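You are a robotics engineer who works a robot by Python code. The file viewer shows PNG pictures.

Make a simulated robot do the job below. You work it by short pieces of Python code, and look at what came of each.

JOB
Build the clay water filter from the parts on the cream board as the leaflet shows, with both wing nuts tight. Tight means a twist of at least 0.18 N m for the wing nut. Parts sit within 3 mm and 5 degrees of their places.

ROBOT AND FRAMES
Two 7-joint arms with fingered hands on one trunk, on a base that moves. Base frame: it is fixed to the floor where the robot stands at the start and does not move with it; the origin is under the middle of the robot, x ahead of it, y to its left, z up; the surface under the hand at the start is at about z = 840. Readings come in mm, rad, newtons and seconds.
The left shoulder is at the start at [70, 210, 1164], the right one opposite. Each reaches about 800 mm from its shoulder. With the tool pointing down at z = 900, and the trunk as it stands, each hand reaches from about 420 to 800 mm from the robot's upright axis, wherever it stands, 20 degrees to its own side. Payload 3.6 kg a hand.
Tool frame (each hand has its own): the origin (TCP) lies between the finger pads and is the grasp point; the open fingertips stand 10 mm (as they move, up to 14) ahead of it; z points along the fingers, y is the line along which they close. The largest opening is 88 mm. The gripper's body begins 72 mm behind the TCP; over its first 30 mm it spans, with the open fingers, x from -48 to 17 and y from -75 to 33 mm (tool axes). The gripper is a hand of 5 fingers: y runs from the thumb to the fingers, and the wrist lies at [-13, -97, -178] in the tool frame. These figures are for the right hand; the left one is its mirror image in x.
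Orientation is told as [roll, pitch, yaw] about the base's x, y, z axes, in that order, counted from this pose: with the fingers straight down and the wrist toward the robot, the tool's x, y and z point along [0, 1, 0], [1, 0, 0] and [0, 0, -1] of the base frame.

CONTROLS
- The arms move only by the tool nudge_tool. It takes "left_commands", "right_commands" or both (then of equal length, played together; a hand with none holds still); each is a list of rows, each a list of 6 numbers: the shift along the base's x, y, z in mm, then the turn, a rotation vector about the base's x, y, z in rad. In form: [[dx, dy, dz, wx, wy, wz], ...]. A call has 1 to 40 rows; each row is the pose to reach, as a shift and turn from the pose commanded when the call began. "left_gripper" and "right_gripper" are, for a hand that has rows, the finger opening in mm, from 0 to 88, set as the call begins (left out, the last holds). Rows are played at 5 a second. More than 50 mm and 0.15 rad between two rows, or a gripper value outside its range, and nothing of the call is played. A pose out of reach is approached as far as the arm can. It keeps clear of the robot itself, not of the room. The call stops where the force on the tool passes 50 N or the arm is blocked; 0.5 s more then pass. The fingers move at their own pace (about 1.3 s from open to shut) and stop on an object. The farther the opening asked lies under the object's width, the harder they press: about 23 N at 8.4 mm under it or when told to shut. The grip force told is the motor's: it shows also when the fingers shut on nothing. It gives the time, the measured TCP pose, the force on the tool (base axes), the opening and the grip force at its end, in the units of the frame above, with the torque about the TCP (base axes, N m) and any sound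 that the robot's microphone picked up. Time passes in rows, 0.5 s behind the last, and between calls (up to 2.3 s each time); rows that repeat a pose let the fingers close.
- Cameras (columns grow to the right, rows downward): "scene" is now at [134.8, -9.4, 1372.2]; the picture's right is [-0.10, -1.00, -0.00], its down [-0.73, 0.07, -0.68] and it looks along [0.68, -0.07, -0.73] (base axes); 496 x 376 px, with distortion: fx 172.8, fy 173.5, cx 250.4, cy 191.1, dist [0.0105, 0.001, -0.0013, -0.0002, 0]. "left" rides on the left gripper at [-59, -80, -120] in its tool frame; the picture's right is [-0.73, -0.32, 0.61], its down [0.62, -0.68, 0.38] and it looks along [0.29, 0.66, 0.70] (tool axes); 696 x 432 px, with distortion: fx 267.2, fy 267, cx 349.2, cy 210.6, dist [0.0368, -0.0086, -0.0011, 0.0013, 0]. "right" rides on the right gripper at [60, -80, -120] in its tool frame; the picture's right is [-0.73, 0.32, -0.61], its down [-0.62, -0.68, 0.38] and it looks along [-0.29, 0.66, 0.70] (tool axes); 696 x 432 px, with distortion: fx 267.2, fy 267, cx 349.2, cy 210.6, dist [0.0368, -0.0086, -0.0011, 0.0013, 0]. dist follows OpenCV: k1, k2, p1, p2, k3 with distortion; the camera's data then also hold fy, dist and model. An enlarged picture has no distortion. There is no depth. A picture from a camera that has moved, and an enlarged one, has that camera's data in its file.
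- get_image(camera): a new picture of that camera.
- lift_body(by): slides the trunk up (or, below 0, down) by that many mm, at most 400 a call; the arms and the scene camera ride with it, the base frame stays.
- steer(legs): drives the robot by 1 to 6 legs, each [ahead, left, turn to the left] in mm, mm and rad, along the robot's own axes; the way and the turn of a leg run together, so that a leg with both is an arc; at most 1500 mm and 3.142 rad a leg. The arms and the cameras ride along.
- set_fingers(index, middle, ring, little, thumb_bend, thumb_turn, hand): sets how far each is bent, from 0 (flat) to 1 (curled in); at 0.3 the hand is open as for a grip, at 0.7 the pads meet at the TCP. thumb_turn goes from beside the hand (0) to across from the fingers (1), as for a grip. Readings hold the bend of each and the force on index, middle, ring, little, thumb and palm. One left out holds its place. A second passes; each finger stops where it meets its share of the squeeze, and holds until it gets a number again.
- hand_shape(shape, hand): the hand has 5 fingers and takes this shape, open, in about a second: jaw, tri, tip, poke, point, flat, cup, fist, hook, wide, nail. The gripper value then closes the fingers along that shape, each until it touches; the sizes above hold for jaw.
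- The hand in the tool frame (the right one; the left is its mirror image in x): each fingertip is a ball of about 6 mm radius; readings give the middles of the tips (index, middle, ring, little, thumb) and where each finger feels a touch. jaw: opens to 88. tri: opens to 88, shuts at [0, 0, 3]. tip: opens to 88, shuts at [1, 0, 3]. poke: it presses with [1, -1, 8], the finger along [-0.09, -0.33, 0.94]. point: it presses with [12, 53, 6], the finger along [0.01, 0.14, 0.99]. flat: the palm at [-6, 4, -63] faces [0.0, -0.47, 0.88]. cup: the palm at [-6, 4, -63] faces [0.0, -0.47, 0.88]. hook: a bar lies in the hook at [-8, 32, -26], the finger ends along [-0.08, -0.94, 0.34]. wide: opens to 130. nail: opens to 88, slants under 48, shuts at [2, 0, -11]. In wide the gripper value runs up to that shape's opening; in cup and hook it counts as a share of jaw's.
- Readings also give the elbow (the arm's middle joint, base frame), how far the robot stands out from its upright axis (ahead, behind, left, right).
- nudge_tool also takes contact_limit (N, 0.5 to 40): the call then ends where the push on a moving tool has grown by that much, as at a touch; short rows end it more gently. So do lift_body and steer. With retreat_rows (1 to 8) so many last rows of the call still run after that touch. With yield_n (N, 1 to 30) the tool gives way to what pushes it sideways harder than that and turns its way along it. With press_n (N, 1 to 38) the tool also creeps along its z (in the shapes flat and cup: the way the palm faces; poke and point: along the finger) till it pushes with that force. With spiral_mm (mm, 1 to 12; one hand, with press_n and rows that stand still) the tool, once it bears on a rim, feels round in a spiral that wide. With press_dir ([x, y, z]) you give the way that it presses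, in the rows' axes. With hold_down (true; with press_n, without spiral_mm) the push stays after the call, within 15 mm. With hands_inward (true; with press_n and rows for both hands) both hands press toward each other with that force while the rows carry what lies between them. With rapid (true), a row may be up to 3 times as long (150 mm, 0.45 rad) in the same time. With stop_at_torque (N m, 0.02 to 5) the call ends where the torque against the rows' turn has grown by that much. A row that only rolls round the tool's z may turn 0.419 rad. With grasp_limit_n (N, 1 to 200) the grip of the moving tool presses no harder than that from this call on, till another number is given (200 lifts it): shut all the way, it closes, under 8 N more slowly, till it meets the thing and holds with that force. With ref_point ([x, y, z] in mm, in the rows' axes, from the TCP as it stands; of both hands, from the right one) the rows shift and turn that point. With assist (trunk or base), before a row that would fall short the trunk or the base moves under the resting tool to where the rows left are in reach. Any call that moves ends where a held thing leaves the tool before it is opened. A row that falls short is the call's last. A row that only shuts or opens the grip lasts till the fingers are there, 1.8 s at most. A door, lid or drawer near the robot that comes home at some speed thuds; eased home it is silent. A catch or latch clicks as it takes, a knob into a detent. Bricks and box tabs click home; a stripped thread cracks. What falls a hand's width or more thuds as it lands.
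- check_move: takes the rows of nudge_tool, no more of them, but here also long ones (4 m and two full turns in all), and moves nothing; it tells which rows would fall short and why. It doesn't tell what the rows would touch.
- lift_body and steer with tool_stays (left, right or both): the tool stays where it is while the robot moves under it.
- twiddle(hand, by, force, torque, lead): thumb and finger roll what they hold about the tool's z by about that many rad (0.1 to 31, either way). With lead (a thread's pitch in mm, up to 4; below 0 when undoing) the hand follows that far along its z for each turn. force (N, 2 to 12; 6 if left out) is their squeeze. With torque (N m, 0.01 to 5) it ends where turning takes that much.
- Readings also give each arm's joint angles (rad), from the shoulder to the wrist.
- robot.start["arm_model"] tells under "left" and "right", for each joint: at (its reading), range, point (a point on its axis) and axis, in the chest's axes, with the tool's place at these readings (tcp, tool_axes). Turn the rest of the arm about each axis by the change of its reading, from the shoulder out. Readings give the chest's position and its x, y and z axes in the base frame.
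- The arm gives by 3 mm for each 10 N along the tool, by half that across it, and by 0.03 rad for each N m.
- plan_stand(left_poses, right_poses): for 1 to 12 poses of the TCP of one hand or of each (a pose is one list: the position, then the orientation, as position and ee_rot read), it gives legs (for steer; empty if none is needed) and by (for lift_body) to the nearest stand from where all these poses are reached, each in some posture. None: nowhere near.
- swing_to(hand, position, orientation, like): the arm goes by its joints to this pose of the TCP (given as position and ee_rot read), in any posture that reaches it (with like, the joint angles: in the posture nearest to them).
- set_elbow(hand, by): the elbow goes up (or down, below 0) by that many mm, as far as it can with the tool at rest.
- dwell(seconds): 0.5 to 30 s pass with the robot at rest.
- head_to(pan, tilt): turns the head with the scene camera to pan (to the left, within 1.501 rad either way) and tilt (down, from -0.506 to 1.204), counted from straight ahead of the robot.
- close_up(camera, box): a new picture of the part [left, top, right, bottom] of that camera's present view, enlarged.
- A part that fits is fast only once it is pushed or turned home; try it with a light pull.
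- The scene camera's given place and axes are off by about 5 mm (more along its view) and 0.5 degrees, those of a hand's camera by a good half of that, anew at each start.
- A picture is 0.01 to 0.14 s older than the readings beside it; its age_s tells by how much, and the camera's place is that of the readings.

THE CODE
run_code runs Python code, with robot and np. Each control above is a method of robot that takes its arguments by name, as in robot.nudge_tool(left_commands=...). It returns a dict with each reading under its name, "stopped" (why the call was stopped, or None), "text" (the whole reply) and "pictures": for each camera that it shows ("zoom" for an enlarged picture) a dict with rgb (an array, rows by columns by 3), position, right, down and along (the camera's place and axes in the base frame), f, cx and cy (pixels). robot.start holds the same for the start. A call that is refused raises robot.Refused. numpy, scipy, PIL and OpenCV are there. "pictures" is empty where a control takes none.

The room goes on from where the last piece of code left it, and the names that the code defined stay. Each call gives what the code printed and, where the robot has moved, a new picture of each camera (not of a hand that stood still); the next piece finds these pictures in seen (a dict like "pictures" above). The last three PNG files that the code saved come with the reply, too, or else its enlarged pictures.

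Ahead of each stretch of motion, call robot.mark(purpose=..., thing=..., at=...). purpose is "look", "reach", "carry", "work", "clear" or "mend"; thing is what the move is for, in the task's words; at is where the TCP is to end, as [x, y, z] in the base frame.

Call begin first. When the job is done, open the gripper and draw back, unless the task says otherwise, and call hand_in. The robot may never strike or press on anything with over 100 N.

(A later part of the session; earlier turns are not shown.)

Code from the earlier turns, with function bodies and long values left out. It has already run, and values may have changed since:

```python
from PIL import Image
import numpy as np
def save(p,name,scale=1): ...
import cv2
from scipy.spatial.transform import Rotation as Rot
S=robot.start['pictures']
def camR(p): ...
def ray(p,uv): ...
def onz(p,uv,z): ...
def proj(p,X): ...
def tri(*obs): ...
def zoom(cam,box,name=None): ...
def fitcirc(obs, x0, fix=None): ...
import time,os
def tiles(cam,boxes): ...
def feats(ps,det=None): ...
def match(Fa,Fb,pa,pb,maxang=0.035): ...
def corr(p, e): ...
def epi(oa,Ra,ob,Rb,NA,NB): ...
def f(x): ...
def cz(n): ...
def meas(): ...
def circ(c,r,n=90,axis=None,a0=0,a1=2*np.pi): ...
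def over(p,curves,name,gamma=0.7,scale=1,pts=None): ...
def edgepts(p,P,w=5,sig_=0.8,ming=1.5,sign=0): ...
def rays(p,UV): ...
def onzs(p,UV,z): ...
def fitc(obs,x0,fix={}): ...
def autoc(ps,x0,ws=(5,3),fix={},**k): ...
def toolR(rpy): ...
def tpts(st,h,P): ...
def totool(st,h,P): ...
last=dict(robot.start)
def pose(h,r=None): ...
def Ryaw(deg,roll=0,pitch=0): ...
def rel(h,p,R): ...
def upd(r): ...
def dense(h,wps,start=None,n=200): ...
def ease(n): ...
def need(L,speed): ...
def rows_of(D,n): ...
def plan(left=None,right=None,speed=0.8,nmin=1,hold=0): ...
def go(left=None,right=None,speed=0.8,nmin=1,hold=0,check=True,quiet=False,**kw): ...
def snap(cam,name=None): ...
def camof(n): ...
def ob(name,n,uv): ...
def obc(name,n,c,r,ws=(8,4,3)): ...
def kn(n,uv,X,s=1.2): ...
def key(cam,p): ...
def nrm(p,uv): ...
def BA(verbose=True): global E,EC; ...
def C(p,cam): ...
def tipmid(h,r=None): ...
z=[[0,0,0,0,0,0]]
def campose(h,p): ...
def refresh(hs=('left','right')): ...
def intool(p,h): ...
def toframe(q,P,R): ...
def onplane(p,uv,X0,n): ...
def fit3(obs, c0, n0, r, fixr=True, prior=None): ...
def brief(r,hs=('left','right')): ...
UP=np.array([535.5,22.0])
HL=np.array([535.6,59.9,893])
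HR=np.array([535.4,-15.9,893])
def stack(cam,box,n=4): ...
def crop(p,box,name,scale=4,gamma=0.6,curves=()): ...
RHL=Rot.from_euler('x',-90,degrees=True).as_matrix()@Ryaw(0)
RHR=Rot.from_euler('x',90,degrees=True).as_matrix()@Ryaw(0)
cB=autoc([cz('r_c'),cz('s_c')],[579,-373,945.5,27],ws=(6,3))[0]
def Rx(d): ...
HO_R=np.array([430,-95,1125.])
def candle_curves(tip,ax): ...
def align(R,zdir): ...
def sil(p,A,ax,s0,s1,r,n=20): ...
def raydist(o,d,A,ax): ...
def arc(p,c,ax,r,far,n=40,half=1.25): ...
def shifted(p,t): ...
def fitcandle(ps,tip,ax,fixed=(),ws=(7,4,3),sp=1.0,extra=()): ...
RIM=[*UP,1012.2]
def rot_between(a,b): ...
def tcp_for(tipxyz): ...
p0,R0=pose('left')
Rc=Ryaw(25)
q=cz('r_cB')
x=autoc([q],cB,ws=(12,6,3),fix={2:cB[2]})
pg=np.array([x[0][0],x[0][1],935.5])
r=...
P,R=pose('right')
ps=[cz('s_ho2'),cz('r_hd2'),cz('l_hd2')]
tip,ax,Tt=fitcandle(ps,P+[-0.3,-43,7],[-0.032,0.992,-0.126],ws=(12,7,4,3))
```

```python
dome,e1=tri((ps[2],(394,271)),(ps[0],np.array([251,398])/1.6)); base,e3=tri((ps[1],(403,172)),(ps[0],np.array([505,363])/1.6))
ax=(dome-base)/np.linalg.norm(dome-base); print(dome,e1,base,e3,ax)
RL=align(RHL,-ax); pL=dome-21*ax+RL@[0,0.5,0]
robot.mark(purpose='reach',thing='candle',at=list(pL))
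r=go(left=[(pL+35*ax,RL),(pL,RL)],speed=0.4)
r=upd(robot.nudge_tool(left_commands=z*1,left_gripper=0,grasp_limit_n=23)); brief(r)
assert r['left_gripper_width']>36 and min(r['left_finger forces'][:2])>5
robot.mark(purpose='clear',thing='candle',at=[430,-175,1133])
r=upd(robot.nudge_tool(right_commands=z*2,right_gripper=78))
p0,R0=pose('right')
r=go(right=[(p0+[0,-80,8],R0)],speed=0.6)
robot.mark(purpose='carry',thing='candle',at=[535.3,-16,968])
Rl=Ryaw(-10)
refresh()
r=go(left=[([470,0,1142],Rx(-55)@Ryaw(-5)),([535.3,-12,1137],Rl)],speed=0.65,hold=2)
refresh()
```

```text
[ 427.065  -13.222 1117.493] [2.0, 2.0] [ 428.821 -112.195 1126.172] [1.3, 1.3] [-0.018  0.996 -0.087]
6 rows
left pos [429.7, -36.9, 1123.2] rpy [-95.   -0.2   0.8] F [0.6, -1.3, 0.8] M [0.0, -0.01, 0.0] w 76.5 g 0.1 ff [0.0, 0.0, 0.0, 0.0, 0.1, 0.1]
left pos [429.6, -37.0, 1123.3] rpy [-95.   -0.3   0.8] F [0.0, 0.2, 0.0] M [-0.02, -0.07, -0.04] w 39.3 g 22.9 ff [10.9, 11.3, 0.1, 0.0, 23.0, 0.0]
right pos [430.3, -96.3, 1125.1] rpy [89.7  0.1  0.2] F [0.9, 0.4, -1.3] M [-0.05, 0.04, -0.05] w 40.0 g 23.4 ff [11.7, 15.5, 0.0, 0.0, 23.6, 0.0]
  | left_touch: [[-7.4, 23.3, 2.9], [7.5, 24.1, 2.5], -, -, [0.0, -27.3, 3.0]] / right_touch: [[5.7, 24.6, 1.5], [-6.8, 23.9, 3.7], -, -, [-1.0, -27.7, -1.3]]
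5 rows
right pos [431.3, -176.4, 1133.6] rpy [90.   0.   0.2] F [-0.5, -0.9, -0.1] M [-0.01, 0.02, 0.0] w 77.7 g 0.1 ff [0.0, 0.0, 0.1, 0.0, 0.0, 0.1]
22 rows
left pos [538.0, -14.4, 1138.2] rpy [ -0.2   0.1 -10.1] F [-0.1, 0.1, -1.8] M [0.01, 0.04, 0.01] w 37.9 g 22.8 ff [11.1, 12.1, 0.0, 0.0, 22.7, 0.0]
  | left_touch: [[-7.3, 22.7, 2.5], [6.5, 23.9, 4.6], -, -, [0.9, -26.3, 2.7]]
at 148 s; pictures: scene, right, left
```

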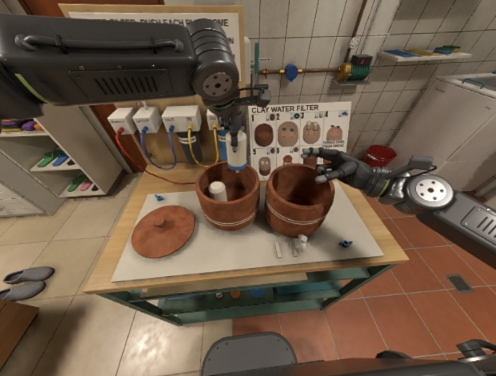

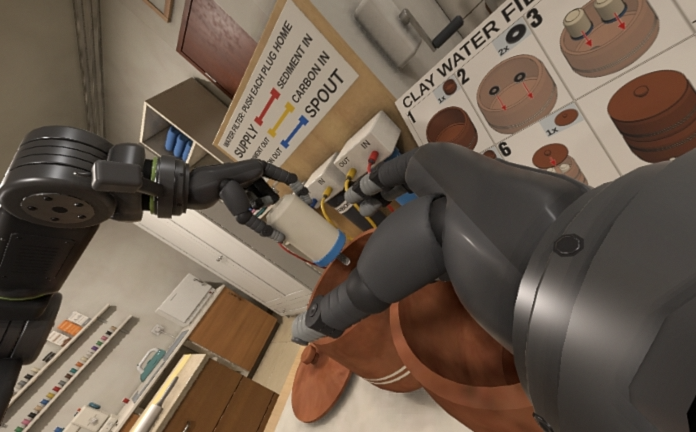

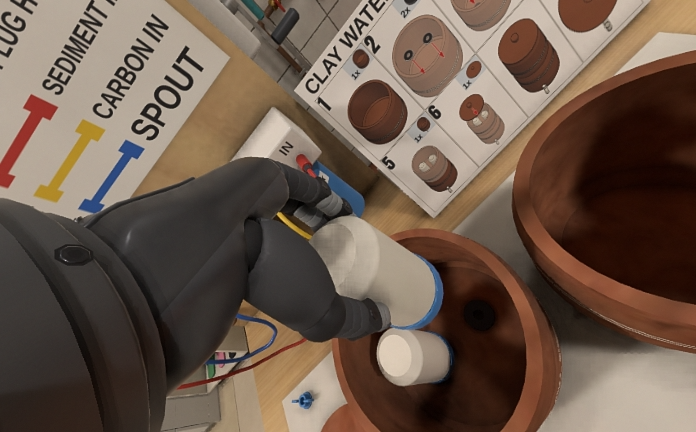

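```python
zoom('scene',[185,115,285,205],'s_c4'); zoom('right',[250,180,390,300],'r_c4'); zoom('left',[295,190,575,432],'l_c4')
P,R=pose('left'); ps=[cz('s_c4'),cz('r_c4'),cz('l_c4')]
fx=[(0,RIM,86.9,None),(2,RIM,86.9,None),(1,RIM,95.9,None),(2,[535.2,-16.6,896.3],16.8,None)]
tip,ax,Tt=fitcandle(ps,P+R@[6,-1,103],R@[-0.06,0,-1],fx,ws=(12,8,5,3)); print(tip,ax,np.degrees(np.arccos(ax[2])),Tt)
for i,(fn,sc) in enumerate((('a.png',1.6),('b.png',1.2),('c.png',1.3))): over(shifted(ps[i],Tt[i]),candle_curves(tip,ax)+[np.vstack([circ(RIM,87),circ([535.2,-16.6,896.3],5.5,12)])],fn,gamma=0.7,scale=sc)
print('TCP',P,P+Tt[2],'tip in tool',R.T@(tip-P-Tt[2]),R.T@ax)
```

```text
[ 537.499   -9.327 1037.276] [-0.002 -0.033  0.999] 1.88958159275324 [[-0.136  0.645  0.339]
 [-1.402  1.795  0.754]
 [ 0.358  0.737 -0.11 ]]
TCP [ 536.27  -15.07 1140.  ] [ 536.628  -14.333 1139.89 ] tip in tool [  5.119   0.193 102.612] [-0.033  0.001 -0.999]
at 148 s; pictures: a.png, b.png, c.png
```

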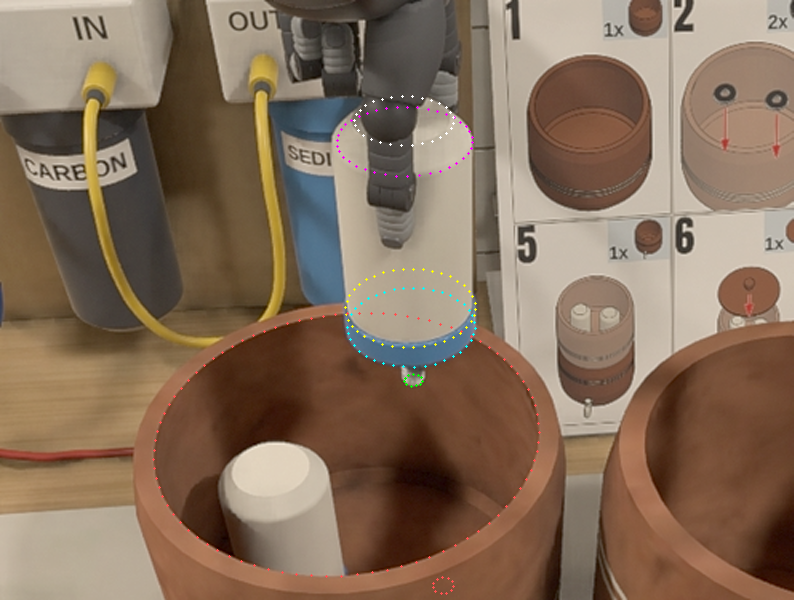

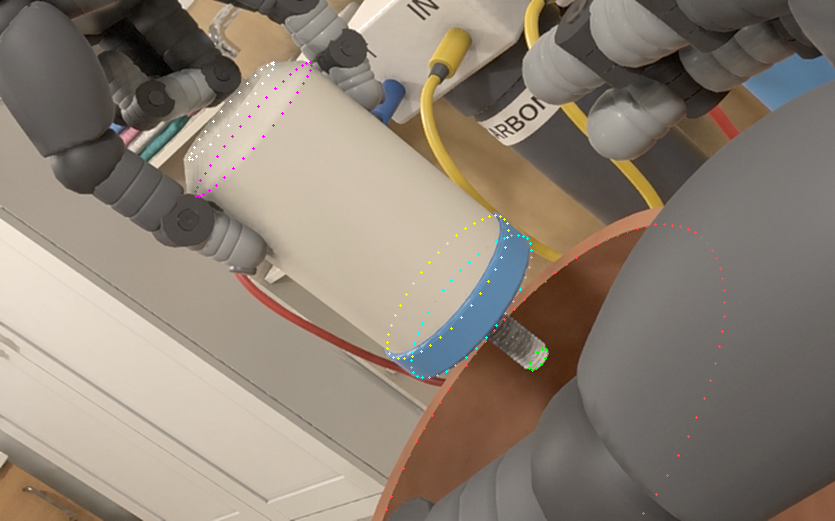

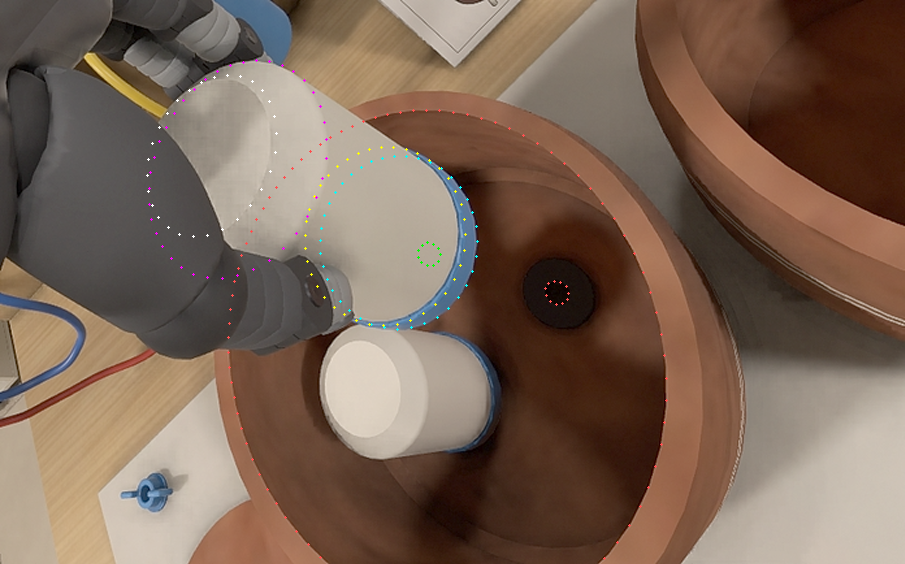

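```python
P,R=pose('left'); Ptrue=P+Tt[2]
dR=rot_between(ax,[0,0,1]); off=dR@(tip-Ptrue); Rn=dR@R
tx=[535.3,-16.3]
r=go(left=[(tcp_for([*tx,985]),Rn),(tcp_for([*tx,904]),Rn)],speed=0.45)
rows=[[0,0,-d,0,0,0] for d in np.r_[np.arange(3,15,2.),np.arange(17,42,4.),43]]
r=upd(robot.nudge_tool(left_commands=rows,contact_limit=5)); brief(r,['left']); print('tip z',r['left_position'][2]+off[2])
```

```text
9 rows
left pos [537.1, -18.9, 1004.3] rpy [ -2.1  -0.2 -10. ] F [-0.6, -0.9, -0.2] M [0.0, -0.01, -0.01] w 37.9 g 23.2 ff [11.4, 11.5, 0.0, 0.0, 22.4, 0.1]
  | left_touch: [[-6.9, 22.5, 2.8], [7.4, 23.9, 3.7], -, -, [0.2, -28.0, 3.1]]
STOPPED: stopped in row 14 (left hand): the force on the tool changed by as much as was asked; the commanded pose now lies on the row's line, as far along as the tool got
left pos [536.0, -18.9, 967.3] rpy [-2.1 -0.1 -9.9] F [0.2, -0.3, 0.1] M [0.01, 0.04, 0.04] w 37.9 g 22.7 ff [11.6, 11.6, 0.1, 0.1, 22.9, 0.1]
  | left_touch: [[-6.7, 24.2, 3.5], [7.5, 24.1, 3.9], -, -, [0.0, -26.4, 3.3]]
tip z 864.5752499937659
at 154 s; pictures: scene, left
```

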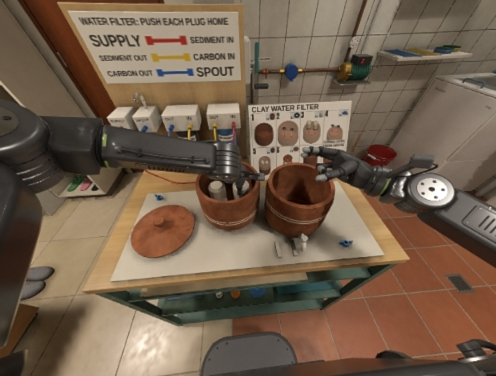

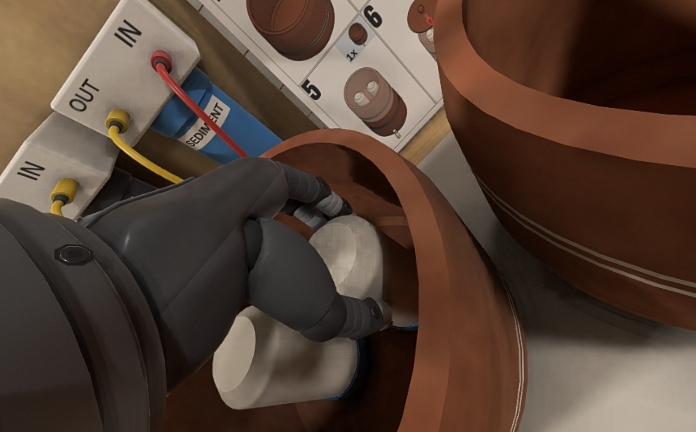

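```python
import glob
print(os.getcwd()); fs=sorted(glob.glob('*.png')); print(len(fs),[f for f in fs if 'zoom' not in f][:80])
im=Image.open([f for f in fs if 'left' in f][2]); print(im.info)
```

```text
/workdir/runs/start0
3 ['a.png', 'b.png', 'c.png']
Traceback (most recent call last):
  File "code63", line 4, in <module>
    im=Image.open([f for f in fs if 'left' in f][2]); print(im.info)
                  ~~~~~~~~~~~~~~~~~~~~~~~~~~~~~~^^^
IndexError: list index out of range
at 154 s; pictures: none, as the robot has not moved
```

```python
def hull(p,pts,c=UP):
    o,d=rays(p,pts); hs=np.arange(0,162,4.); out=[]
    for h in hs:
        X=o+d*((851+h-o[2])/d[:,2])[:,None]; ok=(851+h-o[2])/d[:,2]>0
        out.append(np.linalg.norm(X[ok,:2]-c,axis=1).min() if ok.any() else 999)
    return hs,np.array(out)
def potmask(p):
    im=cv2.GaussianBlur(p['rgb'].astype(np.float32),(0,0),0.8); r_,g,b=im[...,0],im[...,1],im[...,2]
    return ((r_-g)/(r_+g+5)>0.19)
q=cz('l_h1'); m=potmask(q); pts=[]
for xx in range(365,690,4):
    col=np.where(m[:178,xx])[0]
    if len(col): pts.append((xx,col.max()+0.5))
hs,h1=hull(q,pts)
q2=cz('s_up'); m2=potmask(q2); pts2=[]
for yy in range(222,335,2):
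    row=np.where(m2[yy,112:240])[0]
    if len(row): pts2.append((112+row.min()-0.5,yy))
for yy in range(150,325,2):
    row=np.where(m2[yy,280:382])[0]
    if len(row): pts2.append((280+row.max()+0.5,yy))
hs,h2=hull(q2,pts2)
for a in zip(hs,h1.round(1),h2.round(1)): print(*a)
im=(np.clip((q['rgb']/255.)**0.5,0,1)*255).astype(np.uint8).copy()
for u_,v_ in pts: cv2.circle(im,(int(u_),int(v_)),1,(0,255,0),-1)
Image.fromarray(im[:230,200:]).resize((992,460)).save('a.png')
over(cz('l_w2'),[],'b.png',gamma=0.5)
print('stripe',autoc([q2],[*UP,915,98],ws=(8,4)))
```

```text
0.0 80.0 82.2
4.0 82.7 84.4
8.0 85.5 86.7
12.0 88.2 88.9
16.0 90.9 91.1
20.0 93.7 92.2
24.0 95.6 92.1
28.0 96.8 92.1
32.0 97.9 92.1
36.0 98.6 92.3
40.0 99.3 92.6
44.0 99.5 93.0
48.0 100.0 93.5
52.0 100.7 94.1
56.0 101.7 94.8
60.0 102.9 95.6
64.0 104.4 96.5
68.0 106.2 97.5
72.0 108.2 98.6
76.0 110.3 98.8
80.0 112.7 99.0
84.0 115.3 98.9
88.0 118.1 98.8
92.0 121.0 98.7
96.0 124.1 98.6
100.0 127.3 98.7
104.0 130.7 98.9
108.0 134.2 99.0
112.0 137.8 98.8
116.0 141.5 98.7
120.0 145.3 98.8
124.0 149.1 99.0
128.0 153.1 99.1
132.0 157.2 99.0
136.0 161.3 98.9
140.0 165.5 98.9
144.0 169.7 99.1
148.0 174.0 99.5
152.0 178.3 100.1
156.0 182.7 100.8
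160.0 187.2 101.6
stripe (array([ 141.432,  -12.913, 1372.138,    0.   ]), 0.0, 79)
at 154 s; pictures: a.png, b.png
```

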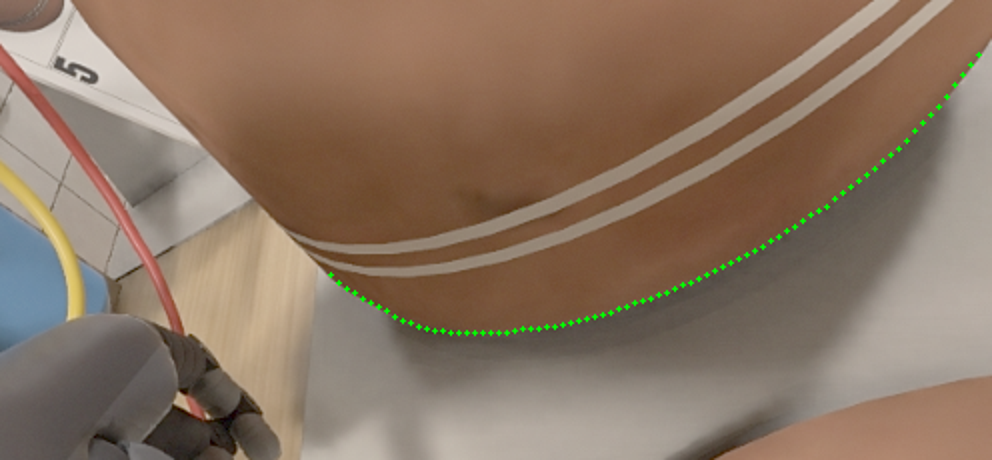

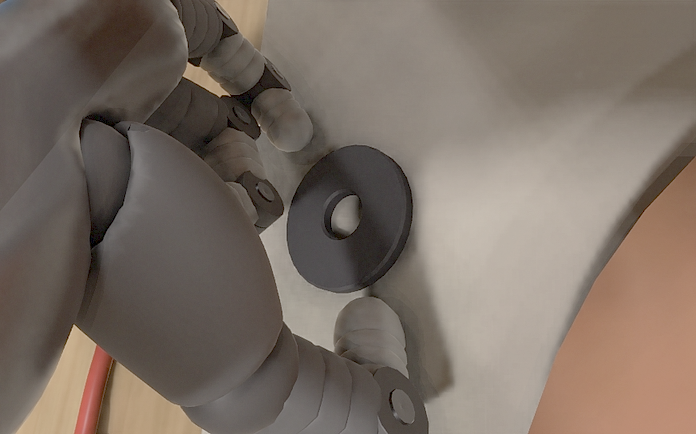

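```python
AM=robot.start['arm_model']
def skew(a): return np.array([[0,-a[2],a[1]],[a[2],0,-a[0]],[-a[1],a[0],0]])
ARM={}
for h in AM:
    m=AM[h]; axs=np.array(m['axis']); axs/=np.linalg.norm(axs,axis=1)[:,None]
    u_,_,vt=np.linalg.svd(np.array(m['tool_axes']).T)
    ARM[h]=dict(at=np.array(m['at']),lo=np.array(m['range'])[:,0],hi=np.array(m['range'])[:,1],P=np.array(m['point']),A=axs,K=[skew(a) for a in axs],tcp=np.array(m['tcp']),R=u_@vt)
    ARM[h]['K2']=[k@k for k in ARM[h]['K']]
I3=np.eye(3)
def fk(h,q):
    m=ARM[h]; R=I3; t=np.zeros(3); P=np.zeros((7,3)); A=np.zeros((7,3))
    for i in range(7):
        P[i]=R@m['P'][i]+t; A[i]=R@m['A'][i]; d=q[i]-m['at'][i]
        Ri=I3+np.sin(d)*m['K'][i]+(1-np.cos(d))*m['K2'][i]
        t=R@(m['P'][i]-Ri@m['P'][i])+t; R=R@Ri
    return R@m['tcp']+t,R@m['R'],P,A
def logR(R):
    v=np.array([R[2,1]-R[1,2],R[0,2]-R[2,0],R[1,0]-R[0,1]])/2; s=np.linalg.norm(v); a=np.arctan2(s,(np.trace(R)-1)/2); return v*(a/s if s>1e-9 else 1)
def chest(b): # b: x,y,heading(deg),dz
    Rb=Rot.from_euler('z',b[2],degrees=True).as_matrix(); return np.array([b[0]+3,b[1],1164.3+b[3]]),Rb
def ik(h,p,R,q0,b=(0,0,0,0),it=40):
    m=ARM[h]; c,Rb=chest(b); p=Rb.T@(np.array(p)-c); R=Rb.T@R; q=np.array(q0,float)
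    for k in range(it):
        x,Rx_,P,A=fk(h,q); e=np.r_[(p-x)/300,logR(R@Rx_.T)]
        J=np.r_[np.cross(A,x-P).T/300,A.T]
        mg=np.exp((m['lo']-q)/0.12)-np.exp((q-m['hi'])/0.12)
        Ji=J.T@np.linalg.inv(J@J.T+1e-3*np.eye(6)); dq=Ji@e; n=np.abs(dq).max()
        if n>0.4: dq*=0.4/n
        nz=(np.eye(7)-Ji@J)@mg; nn=np.linalg.norm(nz)
        if k<it-6 and nn>1e-4: dq+=nz*min(1.0,0.08/nn)
        q=np.clip(q+dq,m['lo']-0.3,m['hi']+0.3)
    x,Rx_,P,A=fk(h,q); err=np.linalg.norm(p-x)+300*np.linalg.norm(logR(R@Rx_.T))
    marg=np.minimum(q-m['lo'],m['hi']-q)
    return q,err,marg.min(),int(marg.argmin()),P@Rb.T+c
for h in ('left','right'):
    x,Rr_,P,A=fk(h,last[h+'_joint angles']); print(h,x+last['chest position'],last[h+'_position'],P[3]+last['chest position'],last[h+'_elbow'],last[h+'_joint angles'])
def frame(zd,yd):
    zd=np.array(zd,float)/np.linalg.norm(zd); yd=np.array(yd,float); yd=yd-zd*(yd@zd); yd/=np.linalg.norm(yd); return np.c_[np.cross(yd,zd),yd,zd]
EZ=np.array([0,0,1.])
def uv_(a): a=np.radians(a); return np.array([np.sin(a),np.cos(a),0]),np.array([np.cos(a),-np.sin(a),0])
def rollR(zd,s,roll): # roll 0: tool y along s (wrist to the robot); 90: wrist up
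    r=np.radians(roll); return frame(zd,np.cos(r)*s-np.sin(r)*EZ)
qL=np.array(last['left_joint angles']); qR=np.array(last['right_joint angles'])
def report(a,B,b):
    u,s=uv_(a); B=np.array([*B,950.5]); print('a',a,'B',B[:2],'base',b)
    for side in (-1,1):
        out=[];q=qR
        for roll in (-60,-30,0,30,60,90,120):
            q,e,mg,j,P=ik('right',B+side*38*s+10*u,rollR(u,s,roll),q,b); out.append(f'{roll}:{mg:.2f}j{j+1}'+('!' if e>3 else ''))
        print('  nut',side,' '.join(out))
        out=[];q=np.array([1.2,0.9,-1.2,1.6,1,-0.5,0])
        for roll in (0,30,60,90,120):
            q,e,mg,j,P=ik('left',B+side*38*s+117*u,rollR(-u,s,roll),q,b); out.append(f'{roll}:{mg:.2f}j{j+1}'+('!' if e>3 else ''))
        print('  candle',side,' '.join(out))
    out=[];q=qL
    for th in (0,30,50,70,90):
        t=np.radians(th); axis=np.cos(t)*EZ+np.sin(t)*u; rad=np.cos(t)*u-np.sin(t)*EZ
        G=np.r_[B[:2],851]-5*u-171*rad+139*axis
        q,e,mg,j,P=ik('left',G,frame(-axis,rad),q,b); out.append(f'{th}:{mg:.2f}j{j+1}'+('!' if e>3 else ''))
    print('  tip',' '.join(out))
report(20,(390,0),(0,0,0,0)); report(20,(390,0),(-60,60,0,-100)); report(35,(420,0),(0,100,-20,-100)); report(45,(480,30),(0,150,-30,-100))
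```

```text
left [534.045 -19.569 969.247] [536.0, -18.9, 967.3] [ 359.584  280.268 1243.848] [357.2, 281.0, 1243.0] [1.888, 0.319, -1.993, 1.803, 1.105, -1.026, 1.534]
right [ 430.122 -175.351 1135.174] [431.4, -176.4, 1133.6] [  88.92  -509.025 1083.845] [89.1, -507.5, 1085.8] [-0.15, 1.312, 0.136, 2.288, 2.419, -0.304, 0.534]
a 20 B [390.   0.] base (0, 0, 0, 0)
  nut -1 -60:0.49j4 -30:0.33j4 0:0.15j4 30:0.02j4 60:-0.03j5 90:0.01j3 120:0.20j4
  candle -1 0:0.50j5 30:0.48j4 60:0.50j4 90:0.33j6 120:0.10j6
  nut 1 -60:0.47j2 -30:0.46j4 0:0.28j4 30:0.17j4 60:0.02j5 90:0.05j3 120:0.42j7
  candle 1 0:0.53j5 30:0.67j6 60:0.48j6 90:0.30j6 120:-0.02j6
  tip 0:-0.25j2 30:0.31j6 50:0.38j6 70:0.36j6 90:0.25j6
a 20 B [390.   0.] base (-60, 60, 0, -100)
  nut -1 -60:0.32j4 -30:0.13j4 0:-0.02j4 30:-0.08j4 60:-0.14j3 90:-0.06j3 120:0.31j4
  candle -1 0:0.54j4 30:0.51j4 60:0.52j6 90:0.28j6 120:-0.02j6
  nut 1 -60:0.55j4 -30:0.35j4 0:0.21j4 30:0.04j5 60:-0.09j3 90:0.37j7 120:0.36j7
  candle 1 0:0.57j5 30:0.69j5 60:0.47j6 90:0.18j6 120:-0.20j6
  tip 0:-0.30j6! 30:-0.02j6 50:0.12j6 70:0.17j6 90:0.13j6
a 35 B [420.   0.] base (0, 100, -20, -100)
  nut -1 -60:0.37j4 -30:0.20j4 0:0.07j4 30:-0.16j5 60:-0.02j3 90:0.11j3 120:0.26j7
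  candle -1 0:0.48j4 30:0.44j4 60:0.38j6 90:0.19j6 120:-0.07j6
  nut 1 -60:0.58j4 -30:0.39j4 0:0.22j5 30:-0.03j5 60:0.00j3 90:0.24j3 120:0.30j7
  candle 1 0:0.52j5 30:0.58j6 60:0.37j6 90:0.14j6 120:-0.19j6
  tip 0:-0.21j6 30:0.09j6 50:0.14j6 70:0.14j6 90:0.06j6
a 45 B [480.  30.] base (0, 150, -30, -100)
  nut -1 -60:0.67j4 -30:0.51j4 0:0.16j5 30:-0.26j5 60:-0.27j5 90:-0.30j6! 120:-0.30j6!
  candle -1 0:0.33j6 30:0.35j6 60:0.20j6 90:-0.02j6 120:-0.30j6!
  nut 1 -60:0.76j2 -30:0.70j4 0:0.13j5 30:-0.13j5 60:0.04j3 90:0.36j3 120:0.28j7
  candle 1 0:0.32j6 30:0.32j6 60:0.17j6 90:-0.12j6 120:-0.30j6!
  tip 0:-0.06j6 30:0.07j6 50:0.05j6 70:-0.03j6 90:-0.19j6
at 154 s; pictures: none, as the robot has not moved
```

```python
def score(a,B,b,rolls=(-40,-10,20,50,80)):
    u,s=uv_(a); B=np.array([*B,950.5]); res={}
    m=[]
    for side in (-1,1):
        q=qR
        for roll in rolls:
            q,e,mg,j,P=ik('right',B+side*38*s+10*u,rollR(u,s,roll),q,b,it=16); m.append(mg-e/30)
    res['nut']=min(m); m=[]
    for side in (-1,1):
        q,e,mg,j,P=ik('left',B+side*38*s+117*u,rollR(-u,s,70),np.array([1.2,0.9,-1.2,1.6,1,-0.5,0]),b,it=25); m.append(mg-e/30)
    res['candle']=min(m); m=[]; q=qL
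    for th in (40,65,90):
        t=np.radians(th); axis=np.cos(t)*EZ+np.sin(t)*u; rad=np.cos(t)*u-np.sin(t)*EZ
        q,e,mg,j,P=ik('left',np.r_[B[:2],851]-5*u-171*rad+139*axis,frame(-axis,rad),q,b,it=20); m.append(mg-e/30)
    res['tip']=min(m); return res
t=time.time(); out=[]
for a,B in ((15,(385,10)),(25,(405,-5))):
  for bx in (0,-80,-160):
    for by in (-100,0):
      for hd in (0,-20):
        for dz in (-100,0,100):
            s_=score(a,B,(bx,by,hd,dz)); out.append((min(s_.values()),a,B,(bx,by,hd,dz),{k:round(v,2) for k,v in s_.items()}))
out.sort(key=lambda o:-o[0])
for o in out[:22]: print(o[1:])
print(time.time()-t)
```

```text
(15, (385, 10), (-160, 0, -20, 0), {'nut': np.float64(0.03), 'candle': np.float64(0.3), 'tip': np.float64(0.1)})
(25, (405, -5), (-80, 0, -20, 100), {'nut': np.float64(0.0), 'candle': np.float64(0.29), 'tip': np.float64(0.15)})
(15, (385, 10), (-80, 0, -20, 100), {'nut': np.float64(-0.01), 'candle': np.float64(0.25), 'tip': np.float64(0.2)})
(15, (385, 10), (-160, 0, -20, -100), {'nut': np.float64(-0.04), 'candle': np.float64(0.22), 'tip': np.float64(-0.02)})
(15, (385, 10), (0, 0, -20, 100), {'nut': np.float64(-0.04), 'candle': np.float64(0.08), 'tip': np.float64(-0.04)})
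(15, (385, 10), (-160, 0, 0, 100), {'nut': np.float64(-0.05), 'candle': np.float64(0.12), 'tip': np.float64(0.03)})
(15, (385, 10), (0, 0, -20, 0), {'nut': np.float64(-0.07), 'candle': np.float64(0.25), 'tip': np.float64(0.16)})
(15, (385, 10), (-80, 0, 0, 100), {'nut': np.float64(-0.08), 'candle': np.float64(0.36), 'tip': np.float64(0.26)})
(15, (385, 10), (-80, 0, -20, 0), {'nut': np.float64(-0.09), 'candle': np.float64(0.26), 'tip': np.float64(0.19)})
(15, (385, 10), (-80, 0, -20, -100), {'nut': np.float64(-0.13), 'candle': np.float64(0.32), 'tip': np.float64(0.01)})
(15, (385, 10), (-80, -100, -20, 100), {'nut': np.float64(-0.15), 'candle': np.float64(-0.03), 'tip': np.float64(0.12)})
(15, (385, 10), (-160, 0, 0, 0), {'nut': np.float64(-0.15), 'candle': np.float64(0.2), 'tip': np.float64(-0.0)})
(15, (385, 10), (-160, -100, -20, 0), {'nut': np.float64(-0.17), 'candle': np.float64(0.11), 'tip': np.float64(-0.12)})
(15, (385, 10), (-160, 0, 0, -100), {'nut': np.float64(-0.18), 'candle': np.float64(0.17), 'tip': np.float64(-0.11)})
(25, (405, -5), (0, 0, -20, 100), {'nut': np.float64(-0.19), 'candle': np.float64(0.33), 'tip': np.float64(0.15)})
(15, (385, 10), (0, 0, 0, 100), {'nut': np.float64(-0.2), 'candle': np.float64(0.48), 'tip': np.float64(0.22)})
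(25, (405, -5), (-160, 0, -20, 0), {'nut': np.float64(-0.2), 'candle': np.float64(0.08), 'tip': np.float64(-0.14)})
(15, (385, 10), (0, -100, -20, 100), {'nut': np.float64(-0.2), 'candle': np.float64(-0.01), 'tip': np.float64(0.01)})
(25, (405, -5), (-80, 0, 0, 100), {'nut': np.float64(-0.22), 'candle': np.float64(0.14), 'tip': np.float64(0.01)})
(15, (385, 10), (-80, -100, 0, 100), {'nut': np.float64(-0.23), 'candle': np.float64(0.22), 'tip': np.float64(0.07)})
(15, (385, 10), (-80, 0, 0, 0), {'nut': np.float64(-0.23), 'candle': np.float64(0.34), 'tip': np.float64(0.19)})
(25, (405, -5), (-160, 0, -20, -100), {'nut': np.float64(-0.2), 'candle': np.float64(0.04), 'tip': np.float64(-0.25)})
13.109428882598877
at 154 s; pictures: none, as the robot has not moved
```

```python
def flip(q):
    q=np.array(q,float); q[4]+=-np.pi*np.sign(q[4]); q[5]*=-1; q[6]+=-np.pi*np.sign(q[6]); return q
def stroke(h,p,zd,s,rolls,b,seeds):
    res=[]
    for q in seeds:
        ms=[];qs=[]
        for i,roll in enumerate(rolls):
            qn,e,mg,j,P=ik(h,p,rollR(zd,s,roll),q,b,it=40 if i==0 else 14)
            jump=np.abs(qn-q).max() if i else 0; q=qn; ms.append((mg-e/30-(1 if jump>1.2 else 0),j)); qs.append(q)
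        res.append((ms,qs))
    return res
rolls=list(range(-45,136,15))
for a,B,b in ((20,(395,5),(0,0,0,0)),(20,(395,5),(-100,0,0,0)),(20,(395,5),(-100,0,0,100)),(20,(395,5),(-80,0,-20,50)),(20,(395,5),(0,0,-20,0)),(20,(395,5),(0,0,0,-120))):
    u,s=uv_(a); print(a,B,b)
    for side in (-1,1):
        p=np.array([*B,950.5])+side*38*s+10*u
        for ms,qs in stroke('right',p,u,s,rolls,b,[qR,flip(qR)]): print('  ',side,' '.join(f'{m:.2f}j{j+1}' for m,j in ms), qs[3].round(1))
```

```text
20 (395, 5) (0, 0, 0, 0)
   -1 0.43j4 0.34j4 0.25j4 0.17j4 0.09j4 0.04j4 -0.09j5 -0.26j5 -0.26j5 -0.05j5 0.08j3 0.22j4 0.31j4 [-0.1  0.5 -0.9  2.3  2.3  0.5 -0.5]
   -1 0.34j7 0.34j4 0.25j4 0.17j4 0.09j4 0.04j4 -0.01j5 -0.00j4 0.02j4 0.07j4 0.14j4 0.22j4 0.31j4 [-0.6 -0.  -0.4  2.3 -2.5  0.4 -2.4]
   1 0.58j4 0.48j4 0.38j4 0.30j4 0.23j4 0.04j5 -0.13j5 -0.18j5 -0.04j5 0.06j3 0.23j3 0.44j7 0.36j5 [ 0.2  0.7 -0.9  2.2  2.4  0.5 -0.3]
   1 0.44j7 0.45j7 0.38j4 0.30j4 0.23j4 0.15j5 0.15j5 0.18j4 0.22j4 0.29j4 0.37j4 0.44j6 0.43j6 [-0.3 -0.  -0.3  2.2 -2.4  0.5 -2.3]
20 (395, 5) (-100, 0, 0, 0)
   -1 0.68j4 0.58j4 0.49j4 0.40j4 0.20j5 -0.00j5 -0.17j5 -0.19j5 -0.01j5 0.10j3 0.31j3 0.41j7 0.34j7 [ 0.3  0.6 -1.   2.1  2.4  0.5 -0.3]
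   -1 0.43j7 0.44j7 0.48j7 0.32j2 0.18j5 0.08j5 0.10j5 0.25j6 0.31j6 0.38j6 0.42j6 0.44j6 0.43j6 [-0.2 -0.1 -0.3  2.1 -2.5  0.5 -2.3]
   1 0.80j6 0.79j4 0.69j4 0.43j5 0.20j5 0.01j5 -0.07j5 0.04j5 0.12j3 0.32j3 0.48j5 0.42j5 0.37j5 [ 0.5  0.6 -1.   1.9  2.4  0.4 -0.1]
   1 0.53j7 0.46j7 0.42j7 0.38j2 0.29j5 0.22j5 0.27j5 0.32j6 0.35j6 0.38j6 0.39j6 0.38j6 0.35j6 [ 0.  -0.  -0.2  1.9 -2.4  0.5 -2.3]
20 (395, 5) (-100, 0, 0, 100)
   -1 0.35j2 0.38j2 0.46j2 0.51j5 0.39j5 0.22j5 0.04j5 -0.05j5 0.03j5 0.22j3 0.42j3 0.48j5 0.43j5 [-0.1  0.2 -0.6  1.8  2.4  0.  -0.6]
   -1 0.49j7 0.50j7 0.45j7 0.35j7 0.34j2 0.29j5 0.22j5 0.27j5 0.35j6 0.36j6 0.39j6 0.40j6 0.39j6 [-0.1  0.2 -0.5  1.8 -2.   0.1 -2.7]
   1 0.36j2 0.39j2 0.48j2 0.53j5 0.40j5 0.23j5 0.09j5 0.11j5 0.29j3 0.46j3 0.49j5 0.45j5 0.42j5 [ 0.1  0.3 -0.6  1.6  2.3 -0.  -0.5]
   1 -12.70j7 -9.08j7 -4.69j7 -0.04j7 0.42j2 0.39j2 0.36j5 0.42j5 0.37j6 0.37j6 0.37j6 0.35j6 0.32j6 [ 0.   0.  -0.3  1.6 -1.6  0.3 -3. ]
20 (395, 5) (-80, 0, -20, 50)
   -1 0.66j2 0.68j2 0.66j2 0.66j5 0.30j5 0.10j5 -0.01j5 0.04j5 0.18j3 0.31j3 0.51j5 0.47j5 0.42j5 [ 0.5  0.3 -1.3  1.8  2.2  0.4 -0.1]
   -1 0.51j7 0.49j7 0.41j7 0.38j2 0.29j2 0.18j5 0.17j5 0.30j5 0.35j6 0.38j6 0.41j6 0.41j6 0.38j6 [-0.  -0.  -0.7  1.8 -2.3  0.3 -2.4]
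   1 0.56j2 0.61j2 0.63j2 0.39j2 0.33j2 0.35j2 0.39j2 0.43j6 0.38j6 0.37j6 0.37j6 0.35j6 0.28j6 [ 0.2 -0.  -0.7  1.5  1.1 -0.3  0.6]
   1 0.56j2 0.61j2 0.60j7 0.30j7 0.41j7 0.49j7 0.58j7 0.51j3 0.38j3 0.25j3 0.28j3 0.37j3 0.44j2 [ 0.8  0.3 -1.5  1.5 -1.1 -0.4 -2.7]
20 (395, 5) (0, 0, -20, 0)
   -1 0.62j4 0.53j4 0.43j4 0.33j2 0.29j4 0.24j4 0.22j4 0.21j6 0.21j6 0.12j7 0.02j7 -0.07j7 -0.14j7 [-0.4 -0.1 -0.6  2.2  0.7 -0.5  0.7]
   -1 0.40j7 0.43j7 0.43j4 0.35j4 0.19j5 0.06j5 0.03j5 0.17j5 0.25j6 0.33j4 0.41j4 0.47j6 0.47j6 [-0.3 -0.  -0.6  2.2 -2.5  0.5 -2.4]
   1 0.78j2 0.72j4 0.42j2 0.35j2 0.35j2 0.39j2 0.34j6 0.30j6 0.31j6 0.23j7 0.14j7 0.12j7 0.24j7 [-0.1 -0.1 -0.6  2.   0.7 -0.5  0.8]
   1 0.50j7 0.46j7 0.46j7 0.36j2 0.25j5 0.16j5 0.21j5 0.31j6 0.35j6 0.40j6 0.42j6 0.42j6 0.39j6 [-0.1 -0.  -0.6  2.  -2.4  0.5 -2.3]
20 (395, 5) (0, 0, 0, -120)
   -1 0.08j4 0.00j4 -0.07j4 -0.13j4 -0.17j4 -0.29j5 -4.12j5 -1.48j5 -0.10j4 -0.03j4 0.04j4 0.12j4 0.16j7 [ 0.4  0.6 -1.1  2.6  2.7  1.1 -0.6]
   -1 -0.26j7 -0.20j7 -0.12j6 -0.13j4 -0.17j4 -0.19j4 -0.19j4 -0.15j4 -0.10j4 -0.03j4 0.04j4 0.12j4 0.19j7 [ 1.4  0.6 -2.   2.6 -0.6 -1.5 -3. ]
   1 0.25j4 0.17j4 0.09j4 0.03j4 -0.08j5 -0.28j5 -0.29j5 -0.08j5 -0.05j3 0.04j3 0.28j3 0.26j7 0.19j7 [ 0.9  0.9 -1.4  2.5  2.7  1.  -0.2]
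   1 -0.05j7 0.04j7 0.09j4 0.03j4 -0.00j4 -0.01j4 0.01j4 0.06j4 0.12j4 0.20j4 -0.07j7 -0.05j7 0.08j7 [ 1.6  0.8 -2.1  2.5 -0.5 -1.2 -2.8]
at 154 s; pictures: none, as the robot has not moved
```

```python
q=C(S['scene'],'scene')
print('cabinet foot',[onz(q,uv,0) for uv in [(62,213),(0,222),(112,196)]],'slipper',onz(q,(40,283),0),'wood',onz(q,(38,310),0),onz(q,(38,310),400),'base front',onz(q,(250,334),200))
q=cz('l_c4'); a_,b_=np.array([122,495])/1.3,np.array([173,490])/1.3
nl,e=tri((q,np.array([148,492])/1.3),(cz('s_l'),(172,103))); print('nutL',nl,e)
print('wings',onz(q,a_,870),onz(q,b_,870),'|',tri((q,a_),(cz('s_l'),(148,90))),tri((q,b_),(cz('s_l'),(199,110))))
print('wings s',onz(cz('s_w4'),np.array([45,431])/1.6,870),onz(cz('s_w4'),np.array([128,463])/1.6,870))
print('red plug',tri((C(S['left'],'left'),(430,152)),(C(S['scene'],'scene'),(234,122))))
print('yellow low',tri((C(S['left'],'left'),(402,274)),(C(S['scene'],'scene'),(206,166))),'filter bottom',tri((C(S['left'],'left'),(443,213)),(C(S['scene'],'scene'),(229,158))))
print('red hose on table',[onz(C(S['scene'],'scene'),uv,843) for uv in [(150,174),(175,183),(193,183)]])
print('tap',tri((cz('r_tap'),(177,298)),(cz('s_rails'),(213,208))))
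```

```text
cabinet foot [array([1319.905, 1717.275,    0.   ]), array([1267.091, 2204.701,    0.   ]), array([1504.007, 1340.451,    0.   ])] slipper [ 674.13  1469.655    0.   ] wood [ 501.251 1362.138    0.   ] [396.358 961.288 400.   ] base front [222.989 -11.968 200.   ]
nutL [623.398 303.766 862.719] [1.2, 1.2]
wings [631.335 319.451 870.   ] [608.14  274.139 870.   ] | (array([631.328, 319.462, 869.773]), [0.2, 0.2]) (array([611.801, 281.675, 865.052]), [2.7, 2.7])
wings s [631.491 320.555 870.   ] [610.262 282.298 870.   ]
red plug (array([ 755.374,   -7.512, 1086.634]), [2.6, 2.6])
yellow low (array([703.526, 133.05 , 944.925]), [19.8, 19.8]) filter bottom (array([767.28 ,  30.567, 924.023]), [7.1, 7.1])
red hose on table [array([792.549, 396.016, 843.   ]), array([719.954, 268.792, 843.   ]), array([712.141, 189.925, 843.   ])]
tap (array([ 354.771, -188.807,  873.762]), [1.1, 1.1])
at 154 s; pictures: none, as the robot has not moved
```

```python
r=upd(robot.nudge_tool(left_commands=z*3,press_n=6,press_dir=[0,0,-1])); brief(r,['left'])
robot.mark(purpose='clear',thing='candle',at=[440,290,1120])
r=upd(robot.nudge_tool(left_commands=z*2,left_gripper=55)); 
refresh(); p0,R0=pose('left')
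r=go(left=[(p0+[0,0,45],R0),(p0+[-3,3,80],R0)],speed=0.5)
refresh(); zoom('left',[330,130,640,432],'l_c5')
r=go(left=[([500,100,1105],Ryaw(-12)),([440,290,1120],Ryaw(-15))],right=[([470,-170,1125],Rx(45)@Ryaw(0)),([530,-110,1095],Ryaw(-10))],right_gripper=45,speed=0.85)
robot.mark(purpose='reach',thing='wing nut',at=[622.5,304,862])
r=upd(robot.steer(legs=[[0,290,0]])); brief(r); print(r['robot x, y, heading'],r['chest position'])
print(robot.check_move(right_commands=[rel('right',[615,295,1000],Ryaw(-29)),rel('right',[622.5,304,860],Ryaw(-29))])['text'])
over(cz('l_c5'),[c for H in (HL,HR) for c in candle_curves(np.r_[H[:2],866.3],EZ)[1:]],'b.png',gamma=0.5)
```

```text
left pos [536.1, -18.9, 966.9] rpy [-2.1 -0.1 -9.9] F [-0.7, -0.8, 4.0] M [-0.02, 0.05, -0.02] w 37.9 g 22.2 ff [11.8, 11.7, 0.1, 0.1, 22.8, 0.0]
  | left_touch: [[-6.9, 23.4, 2.3], [6.3, 24.1, 4.3], -, -, [0.3, -27.1, 3.4]]
5 rows
left pos [532.0, -15.2, 1044.1] rpy [-2.1 -0.2 -9.9] F [0.0, -0.3, 0.3] M [0.03, 0.01, 0.01] w 55.8 g 0.1 ff [0.0, 0.0, 0.0, 0.0, 0.0, 0.0]
15 rows
left pos [441.6, 291.3, 1116.6] rpy [ -0.2  -0.1 -14.8] F [-1.1, -0.3, 0.1] M [-0.02, -0.01, 0.03] w 55.8 g 0.0 ff [0.1, 0.0, 0.0, 0.1, 0.1, 0.0]
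right pos [528.7, -110.4, 1095.5] rpy [ -0.2  -0.1 -10.1] F [0.8, -0.2, -0.4] M [-0.04, 0.03, 0.03] w 44.1 g 0.0 ff [0.0, 0.1, 0.1, 0.0, 0.0, 0.1]
left pos [441.1, 583.9, 1116.7] rpy [ -0.3  -0.1 -14.8] F [0.3, 0.9, 0.1] M [-0.02, -0.03, 0.05] w 55.8 g 0.1 ff [0.1, 0.0, 0.1, 0.0, 0.0, 0.0]
right pos [528.9, 182.3, 1094.3] rpy [ -0.2  -0.1 -10.1] F [-0.2, -0.6, 0.2] M [0.02, -0.01, 0.02] w 44.1 g 0.1 ff [0.0, 0.1, 0.0, 0.0, 0.0, 0.0]
[0.4, 290.8, 0.003] [2.3, 292.5, 1161.3]
every row is in reach
right fingertips at the last pose, as now bent (base frame): [[650.0, 296.0, 858.0], [643.0, 283.0, 858.0], [607.0, 288.0, 907.0], [601.0, 280.0, 912.0], [597.0, 318.0, 859.0]]
at 166 s; pictures: scene, right, left, b.png
```

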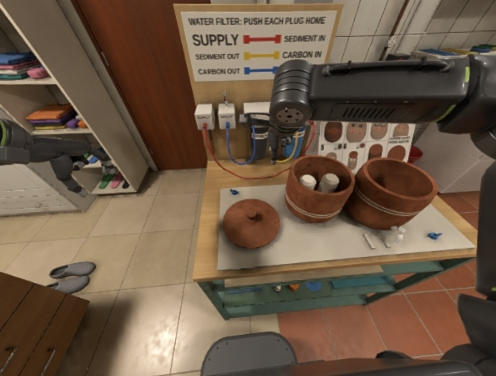

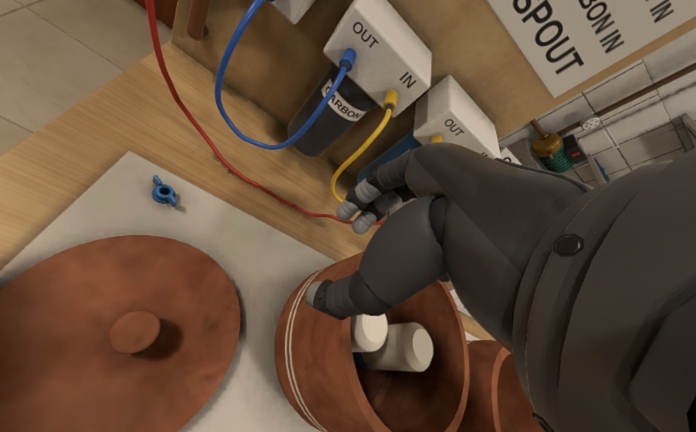

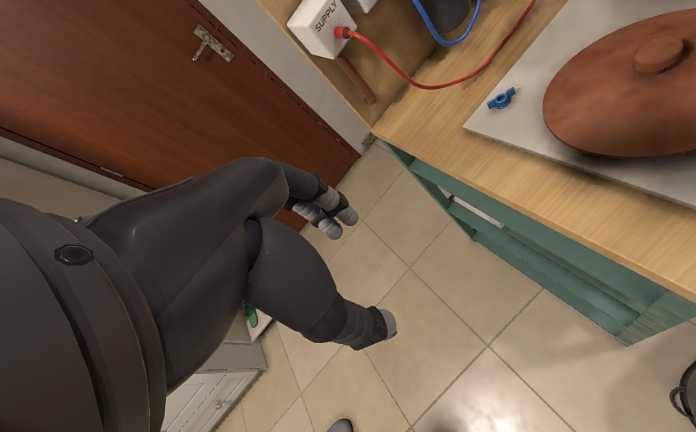

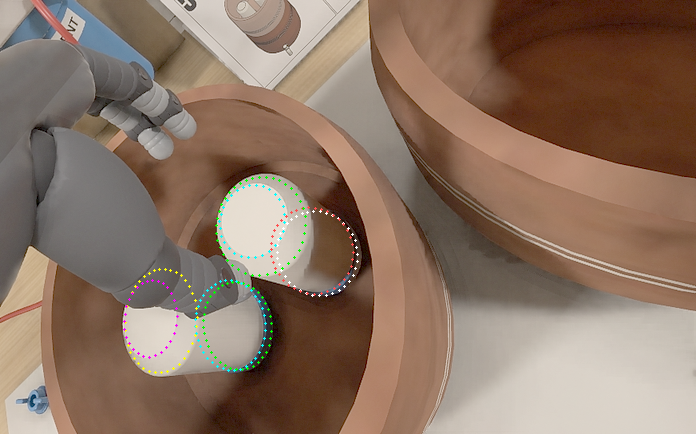

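```python
refresh()
zoom('right',[105,155,221,227],'r_nl'); zoom('left',[445,62,561,134],'l_nl'); zoom('right',[80,295,196,367],'r_kn'); zoom('left',[580,20,696,92],'l_kn'); zoom('scene',[205,180,288,250],'s_lid2')
over(cz('r_nl'),[],'a.png',gamma=0.6); over(cz('l_nl'),[],'b.png',gamma=0.6); over(cz('r_kn'),[],'c.png',gamma=0.6)
print(last['right_elbow'])
```

```text
[306.3, -77.7, 1284.9]
at 166 s; pictures: a.png, b.png, c.png
```

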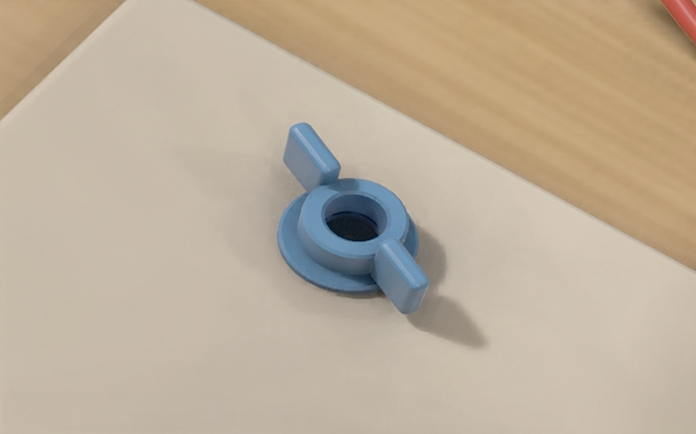

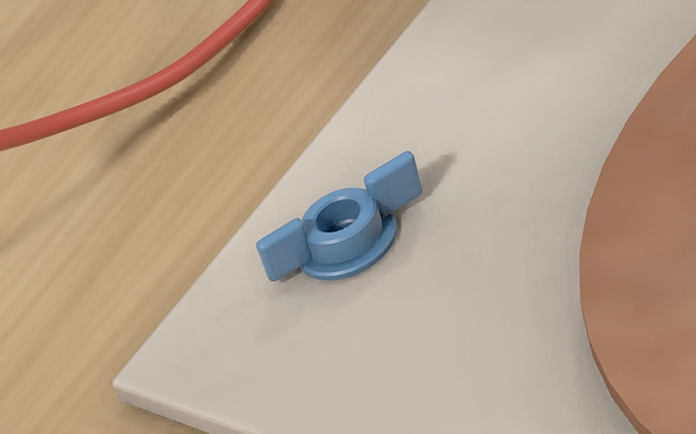

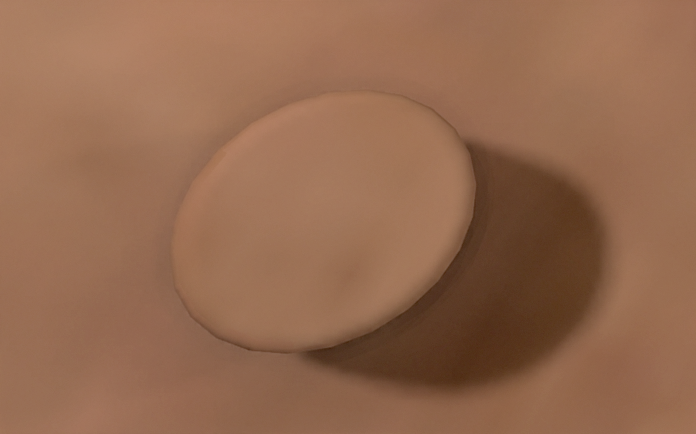

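```python
a_,b_=cz('r_nl'),cz('l_nl')
hub,e=tri((a_,(354,217)),(b_,(338,214))); w1_,e1=tri((a_,(298,125)),(b_,(260,243))); w2_,e2=tri((a_,(420,286)),(b_,(409,153)))
print(hub,e,w1_,e1,w2_,e2,np.degrees(np.arctan2(*(w1_-w2_)[1::-1])),np.linalg.norm(w1_-w2_))
print('wing low',tri((a_,(409,312)),(b_,(421,190))),'wing inner top',tri((a_,(389,243)),(b_,(369,176))))
print('hub r',fitc([(a_,[(304,205),(330,182),(360,179),(395,197),(408,222),(345,256),(312,235)])],[*hub,9],fix={2:hub[2]-0.5}))
print('bore',fitc([(a_,[(322,212),(335,196),(355,193),(380,205),(388,222),(370,241),(340,238)])],[*hub,5],fix={2:hub[2]}))
print('flange',fitc([(a_,[(279,232),(290,205),(290,262),(320,285),(355,293),(418,240)])],[*hub,12],fix={2:853.5}))
print('knob',fitc([(cz('r_kn'),[(173,255),(200,170),(260,115),(350,91),(430,108),(475,180),(440,275),(370,330),(280,352),(200,322)])],[477,249,903,16],fix={2:903}))
```

```text
[623.455 304.237 864.167] [0.5, 0.5] [632.705 320.87  870.   ] [0.5, 0.5] [614.47  287.145 869.325] [0.2, 0.2] 61.599281275748424 38.34489586638203
wing low (array([614.264, 287.062, 855.577]), [0.6, 0.6]) wing inner top (array([619.249, 295.928, 869.926]), [0.4, 0.4])
hub r (array([624.33 , 304.095, 863.667,   8.698]), 0.09123788669261579, 7)
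bore (array([624.022, 304.215, 864.167,   5.469]), 0.07316826242832342, 7)
flange (array([624.536, 303.997, 853.5  ,  11.905]), 0.12468586908604617, 6)
knob (array([478.167, 249.168, 903.   ,  17.187]), 0.07245777546720866, 10)
at 166 s; pictures: none, as the robot has not moved
```

```python
NL=np.array([623.7,304.2,864.0]); Rn=Ryaw(-28.4)
r=go(right=[([590,275,1010],Ryaw(-24)),([NL[0],NL[1],925],Rn),([NL[0],NL[1],892],Rn)],right_gripper=36,speed=0.7)
refresh(['right']); zoom('right',[255,200,385,330],'r_n2'); q=cz('r_n2')
x=autoc([q],[*NL,5.5],ws=(14,8,4,3),fix={2:864}); print(x,last['right_position'],r['right_fingertips'])
tp=tpts(last,'right',r['right_fingertips'])
over(q,[circ(x[0][:3],x[0][3],24),circ(x[0][:3],8.7,24),tp[[0,1,4]]],'a.png',gamma=0.55)
```

```text
10 rows
right pos [623.9, 302.9, 891.9] rpy [ -0.3   0.1 -28.4] F [-0.5, 0.1, -0.1] M [0.01, -0.02, 0.01] w 35.7 g 0.1 ff [0.0, 0.0, 0.0, 0.0, 0.0, 0.0]
(array([624.233, 304.989, 864.   ,   5.298]), 0.05, 120) [623.66, 303.9, 892.13] [[6.6, 23.5, 3.6], [-7.8, 24.2, 2.8], [-21.0, -5.7, -45.6], [-31.2, -6.5, -52.4], [0.3, -26.0, 2.1]]
at 168 s; pictures: scene, right, a.png
```

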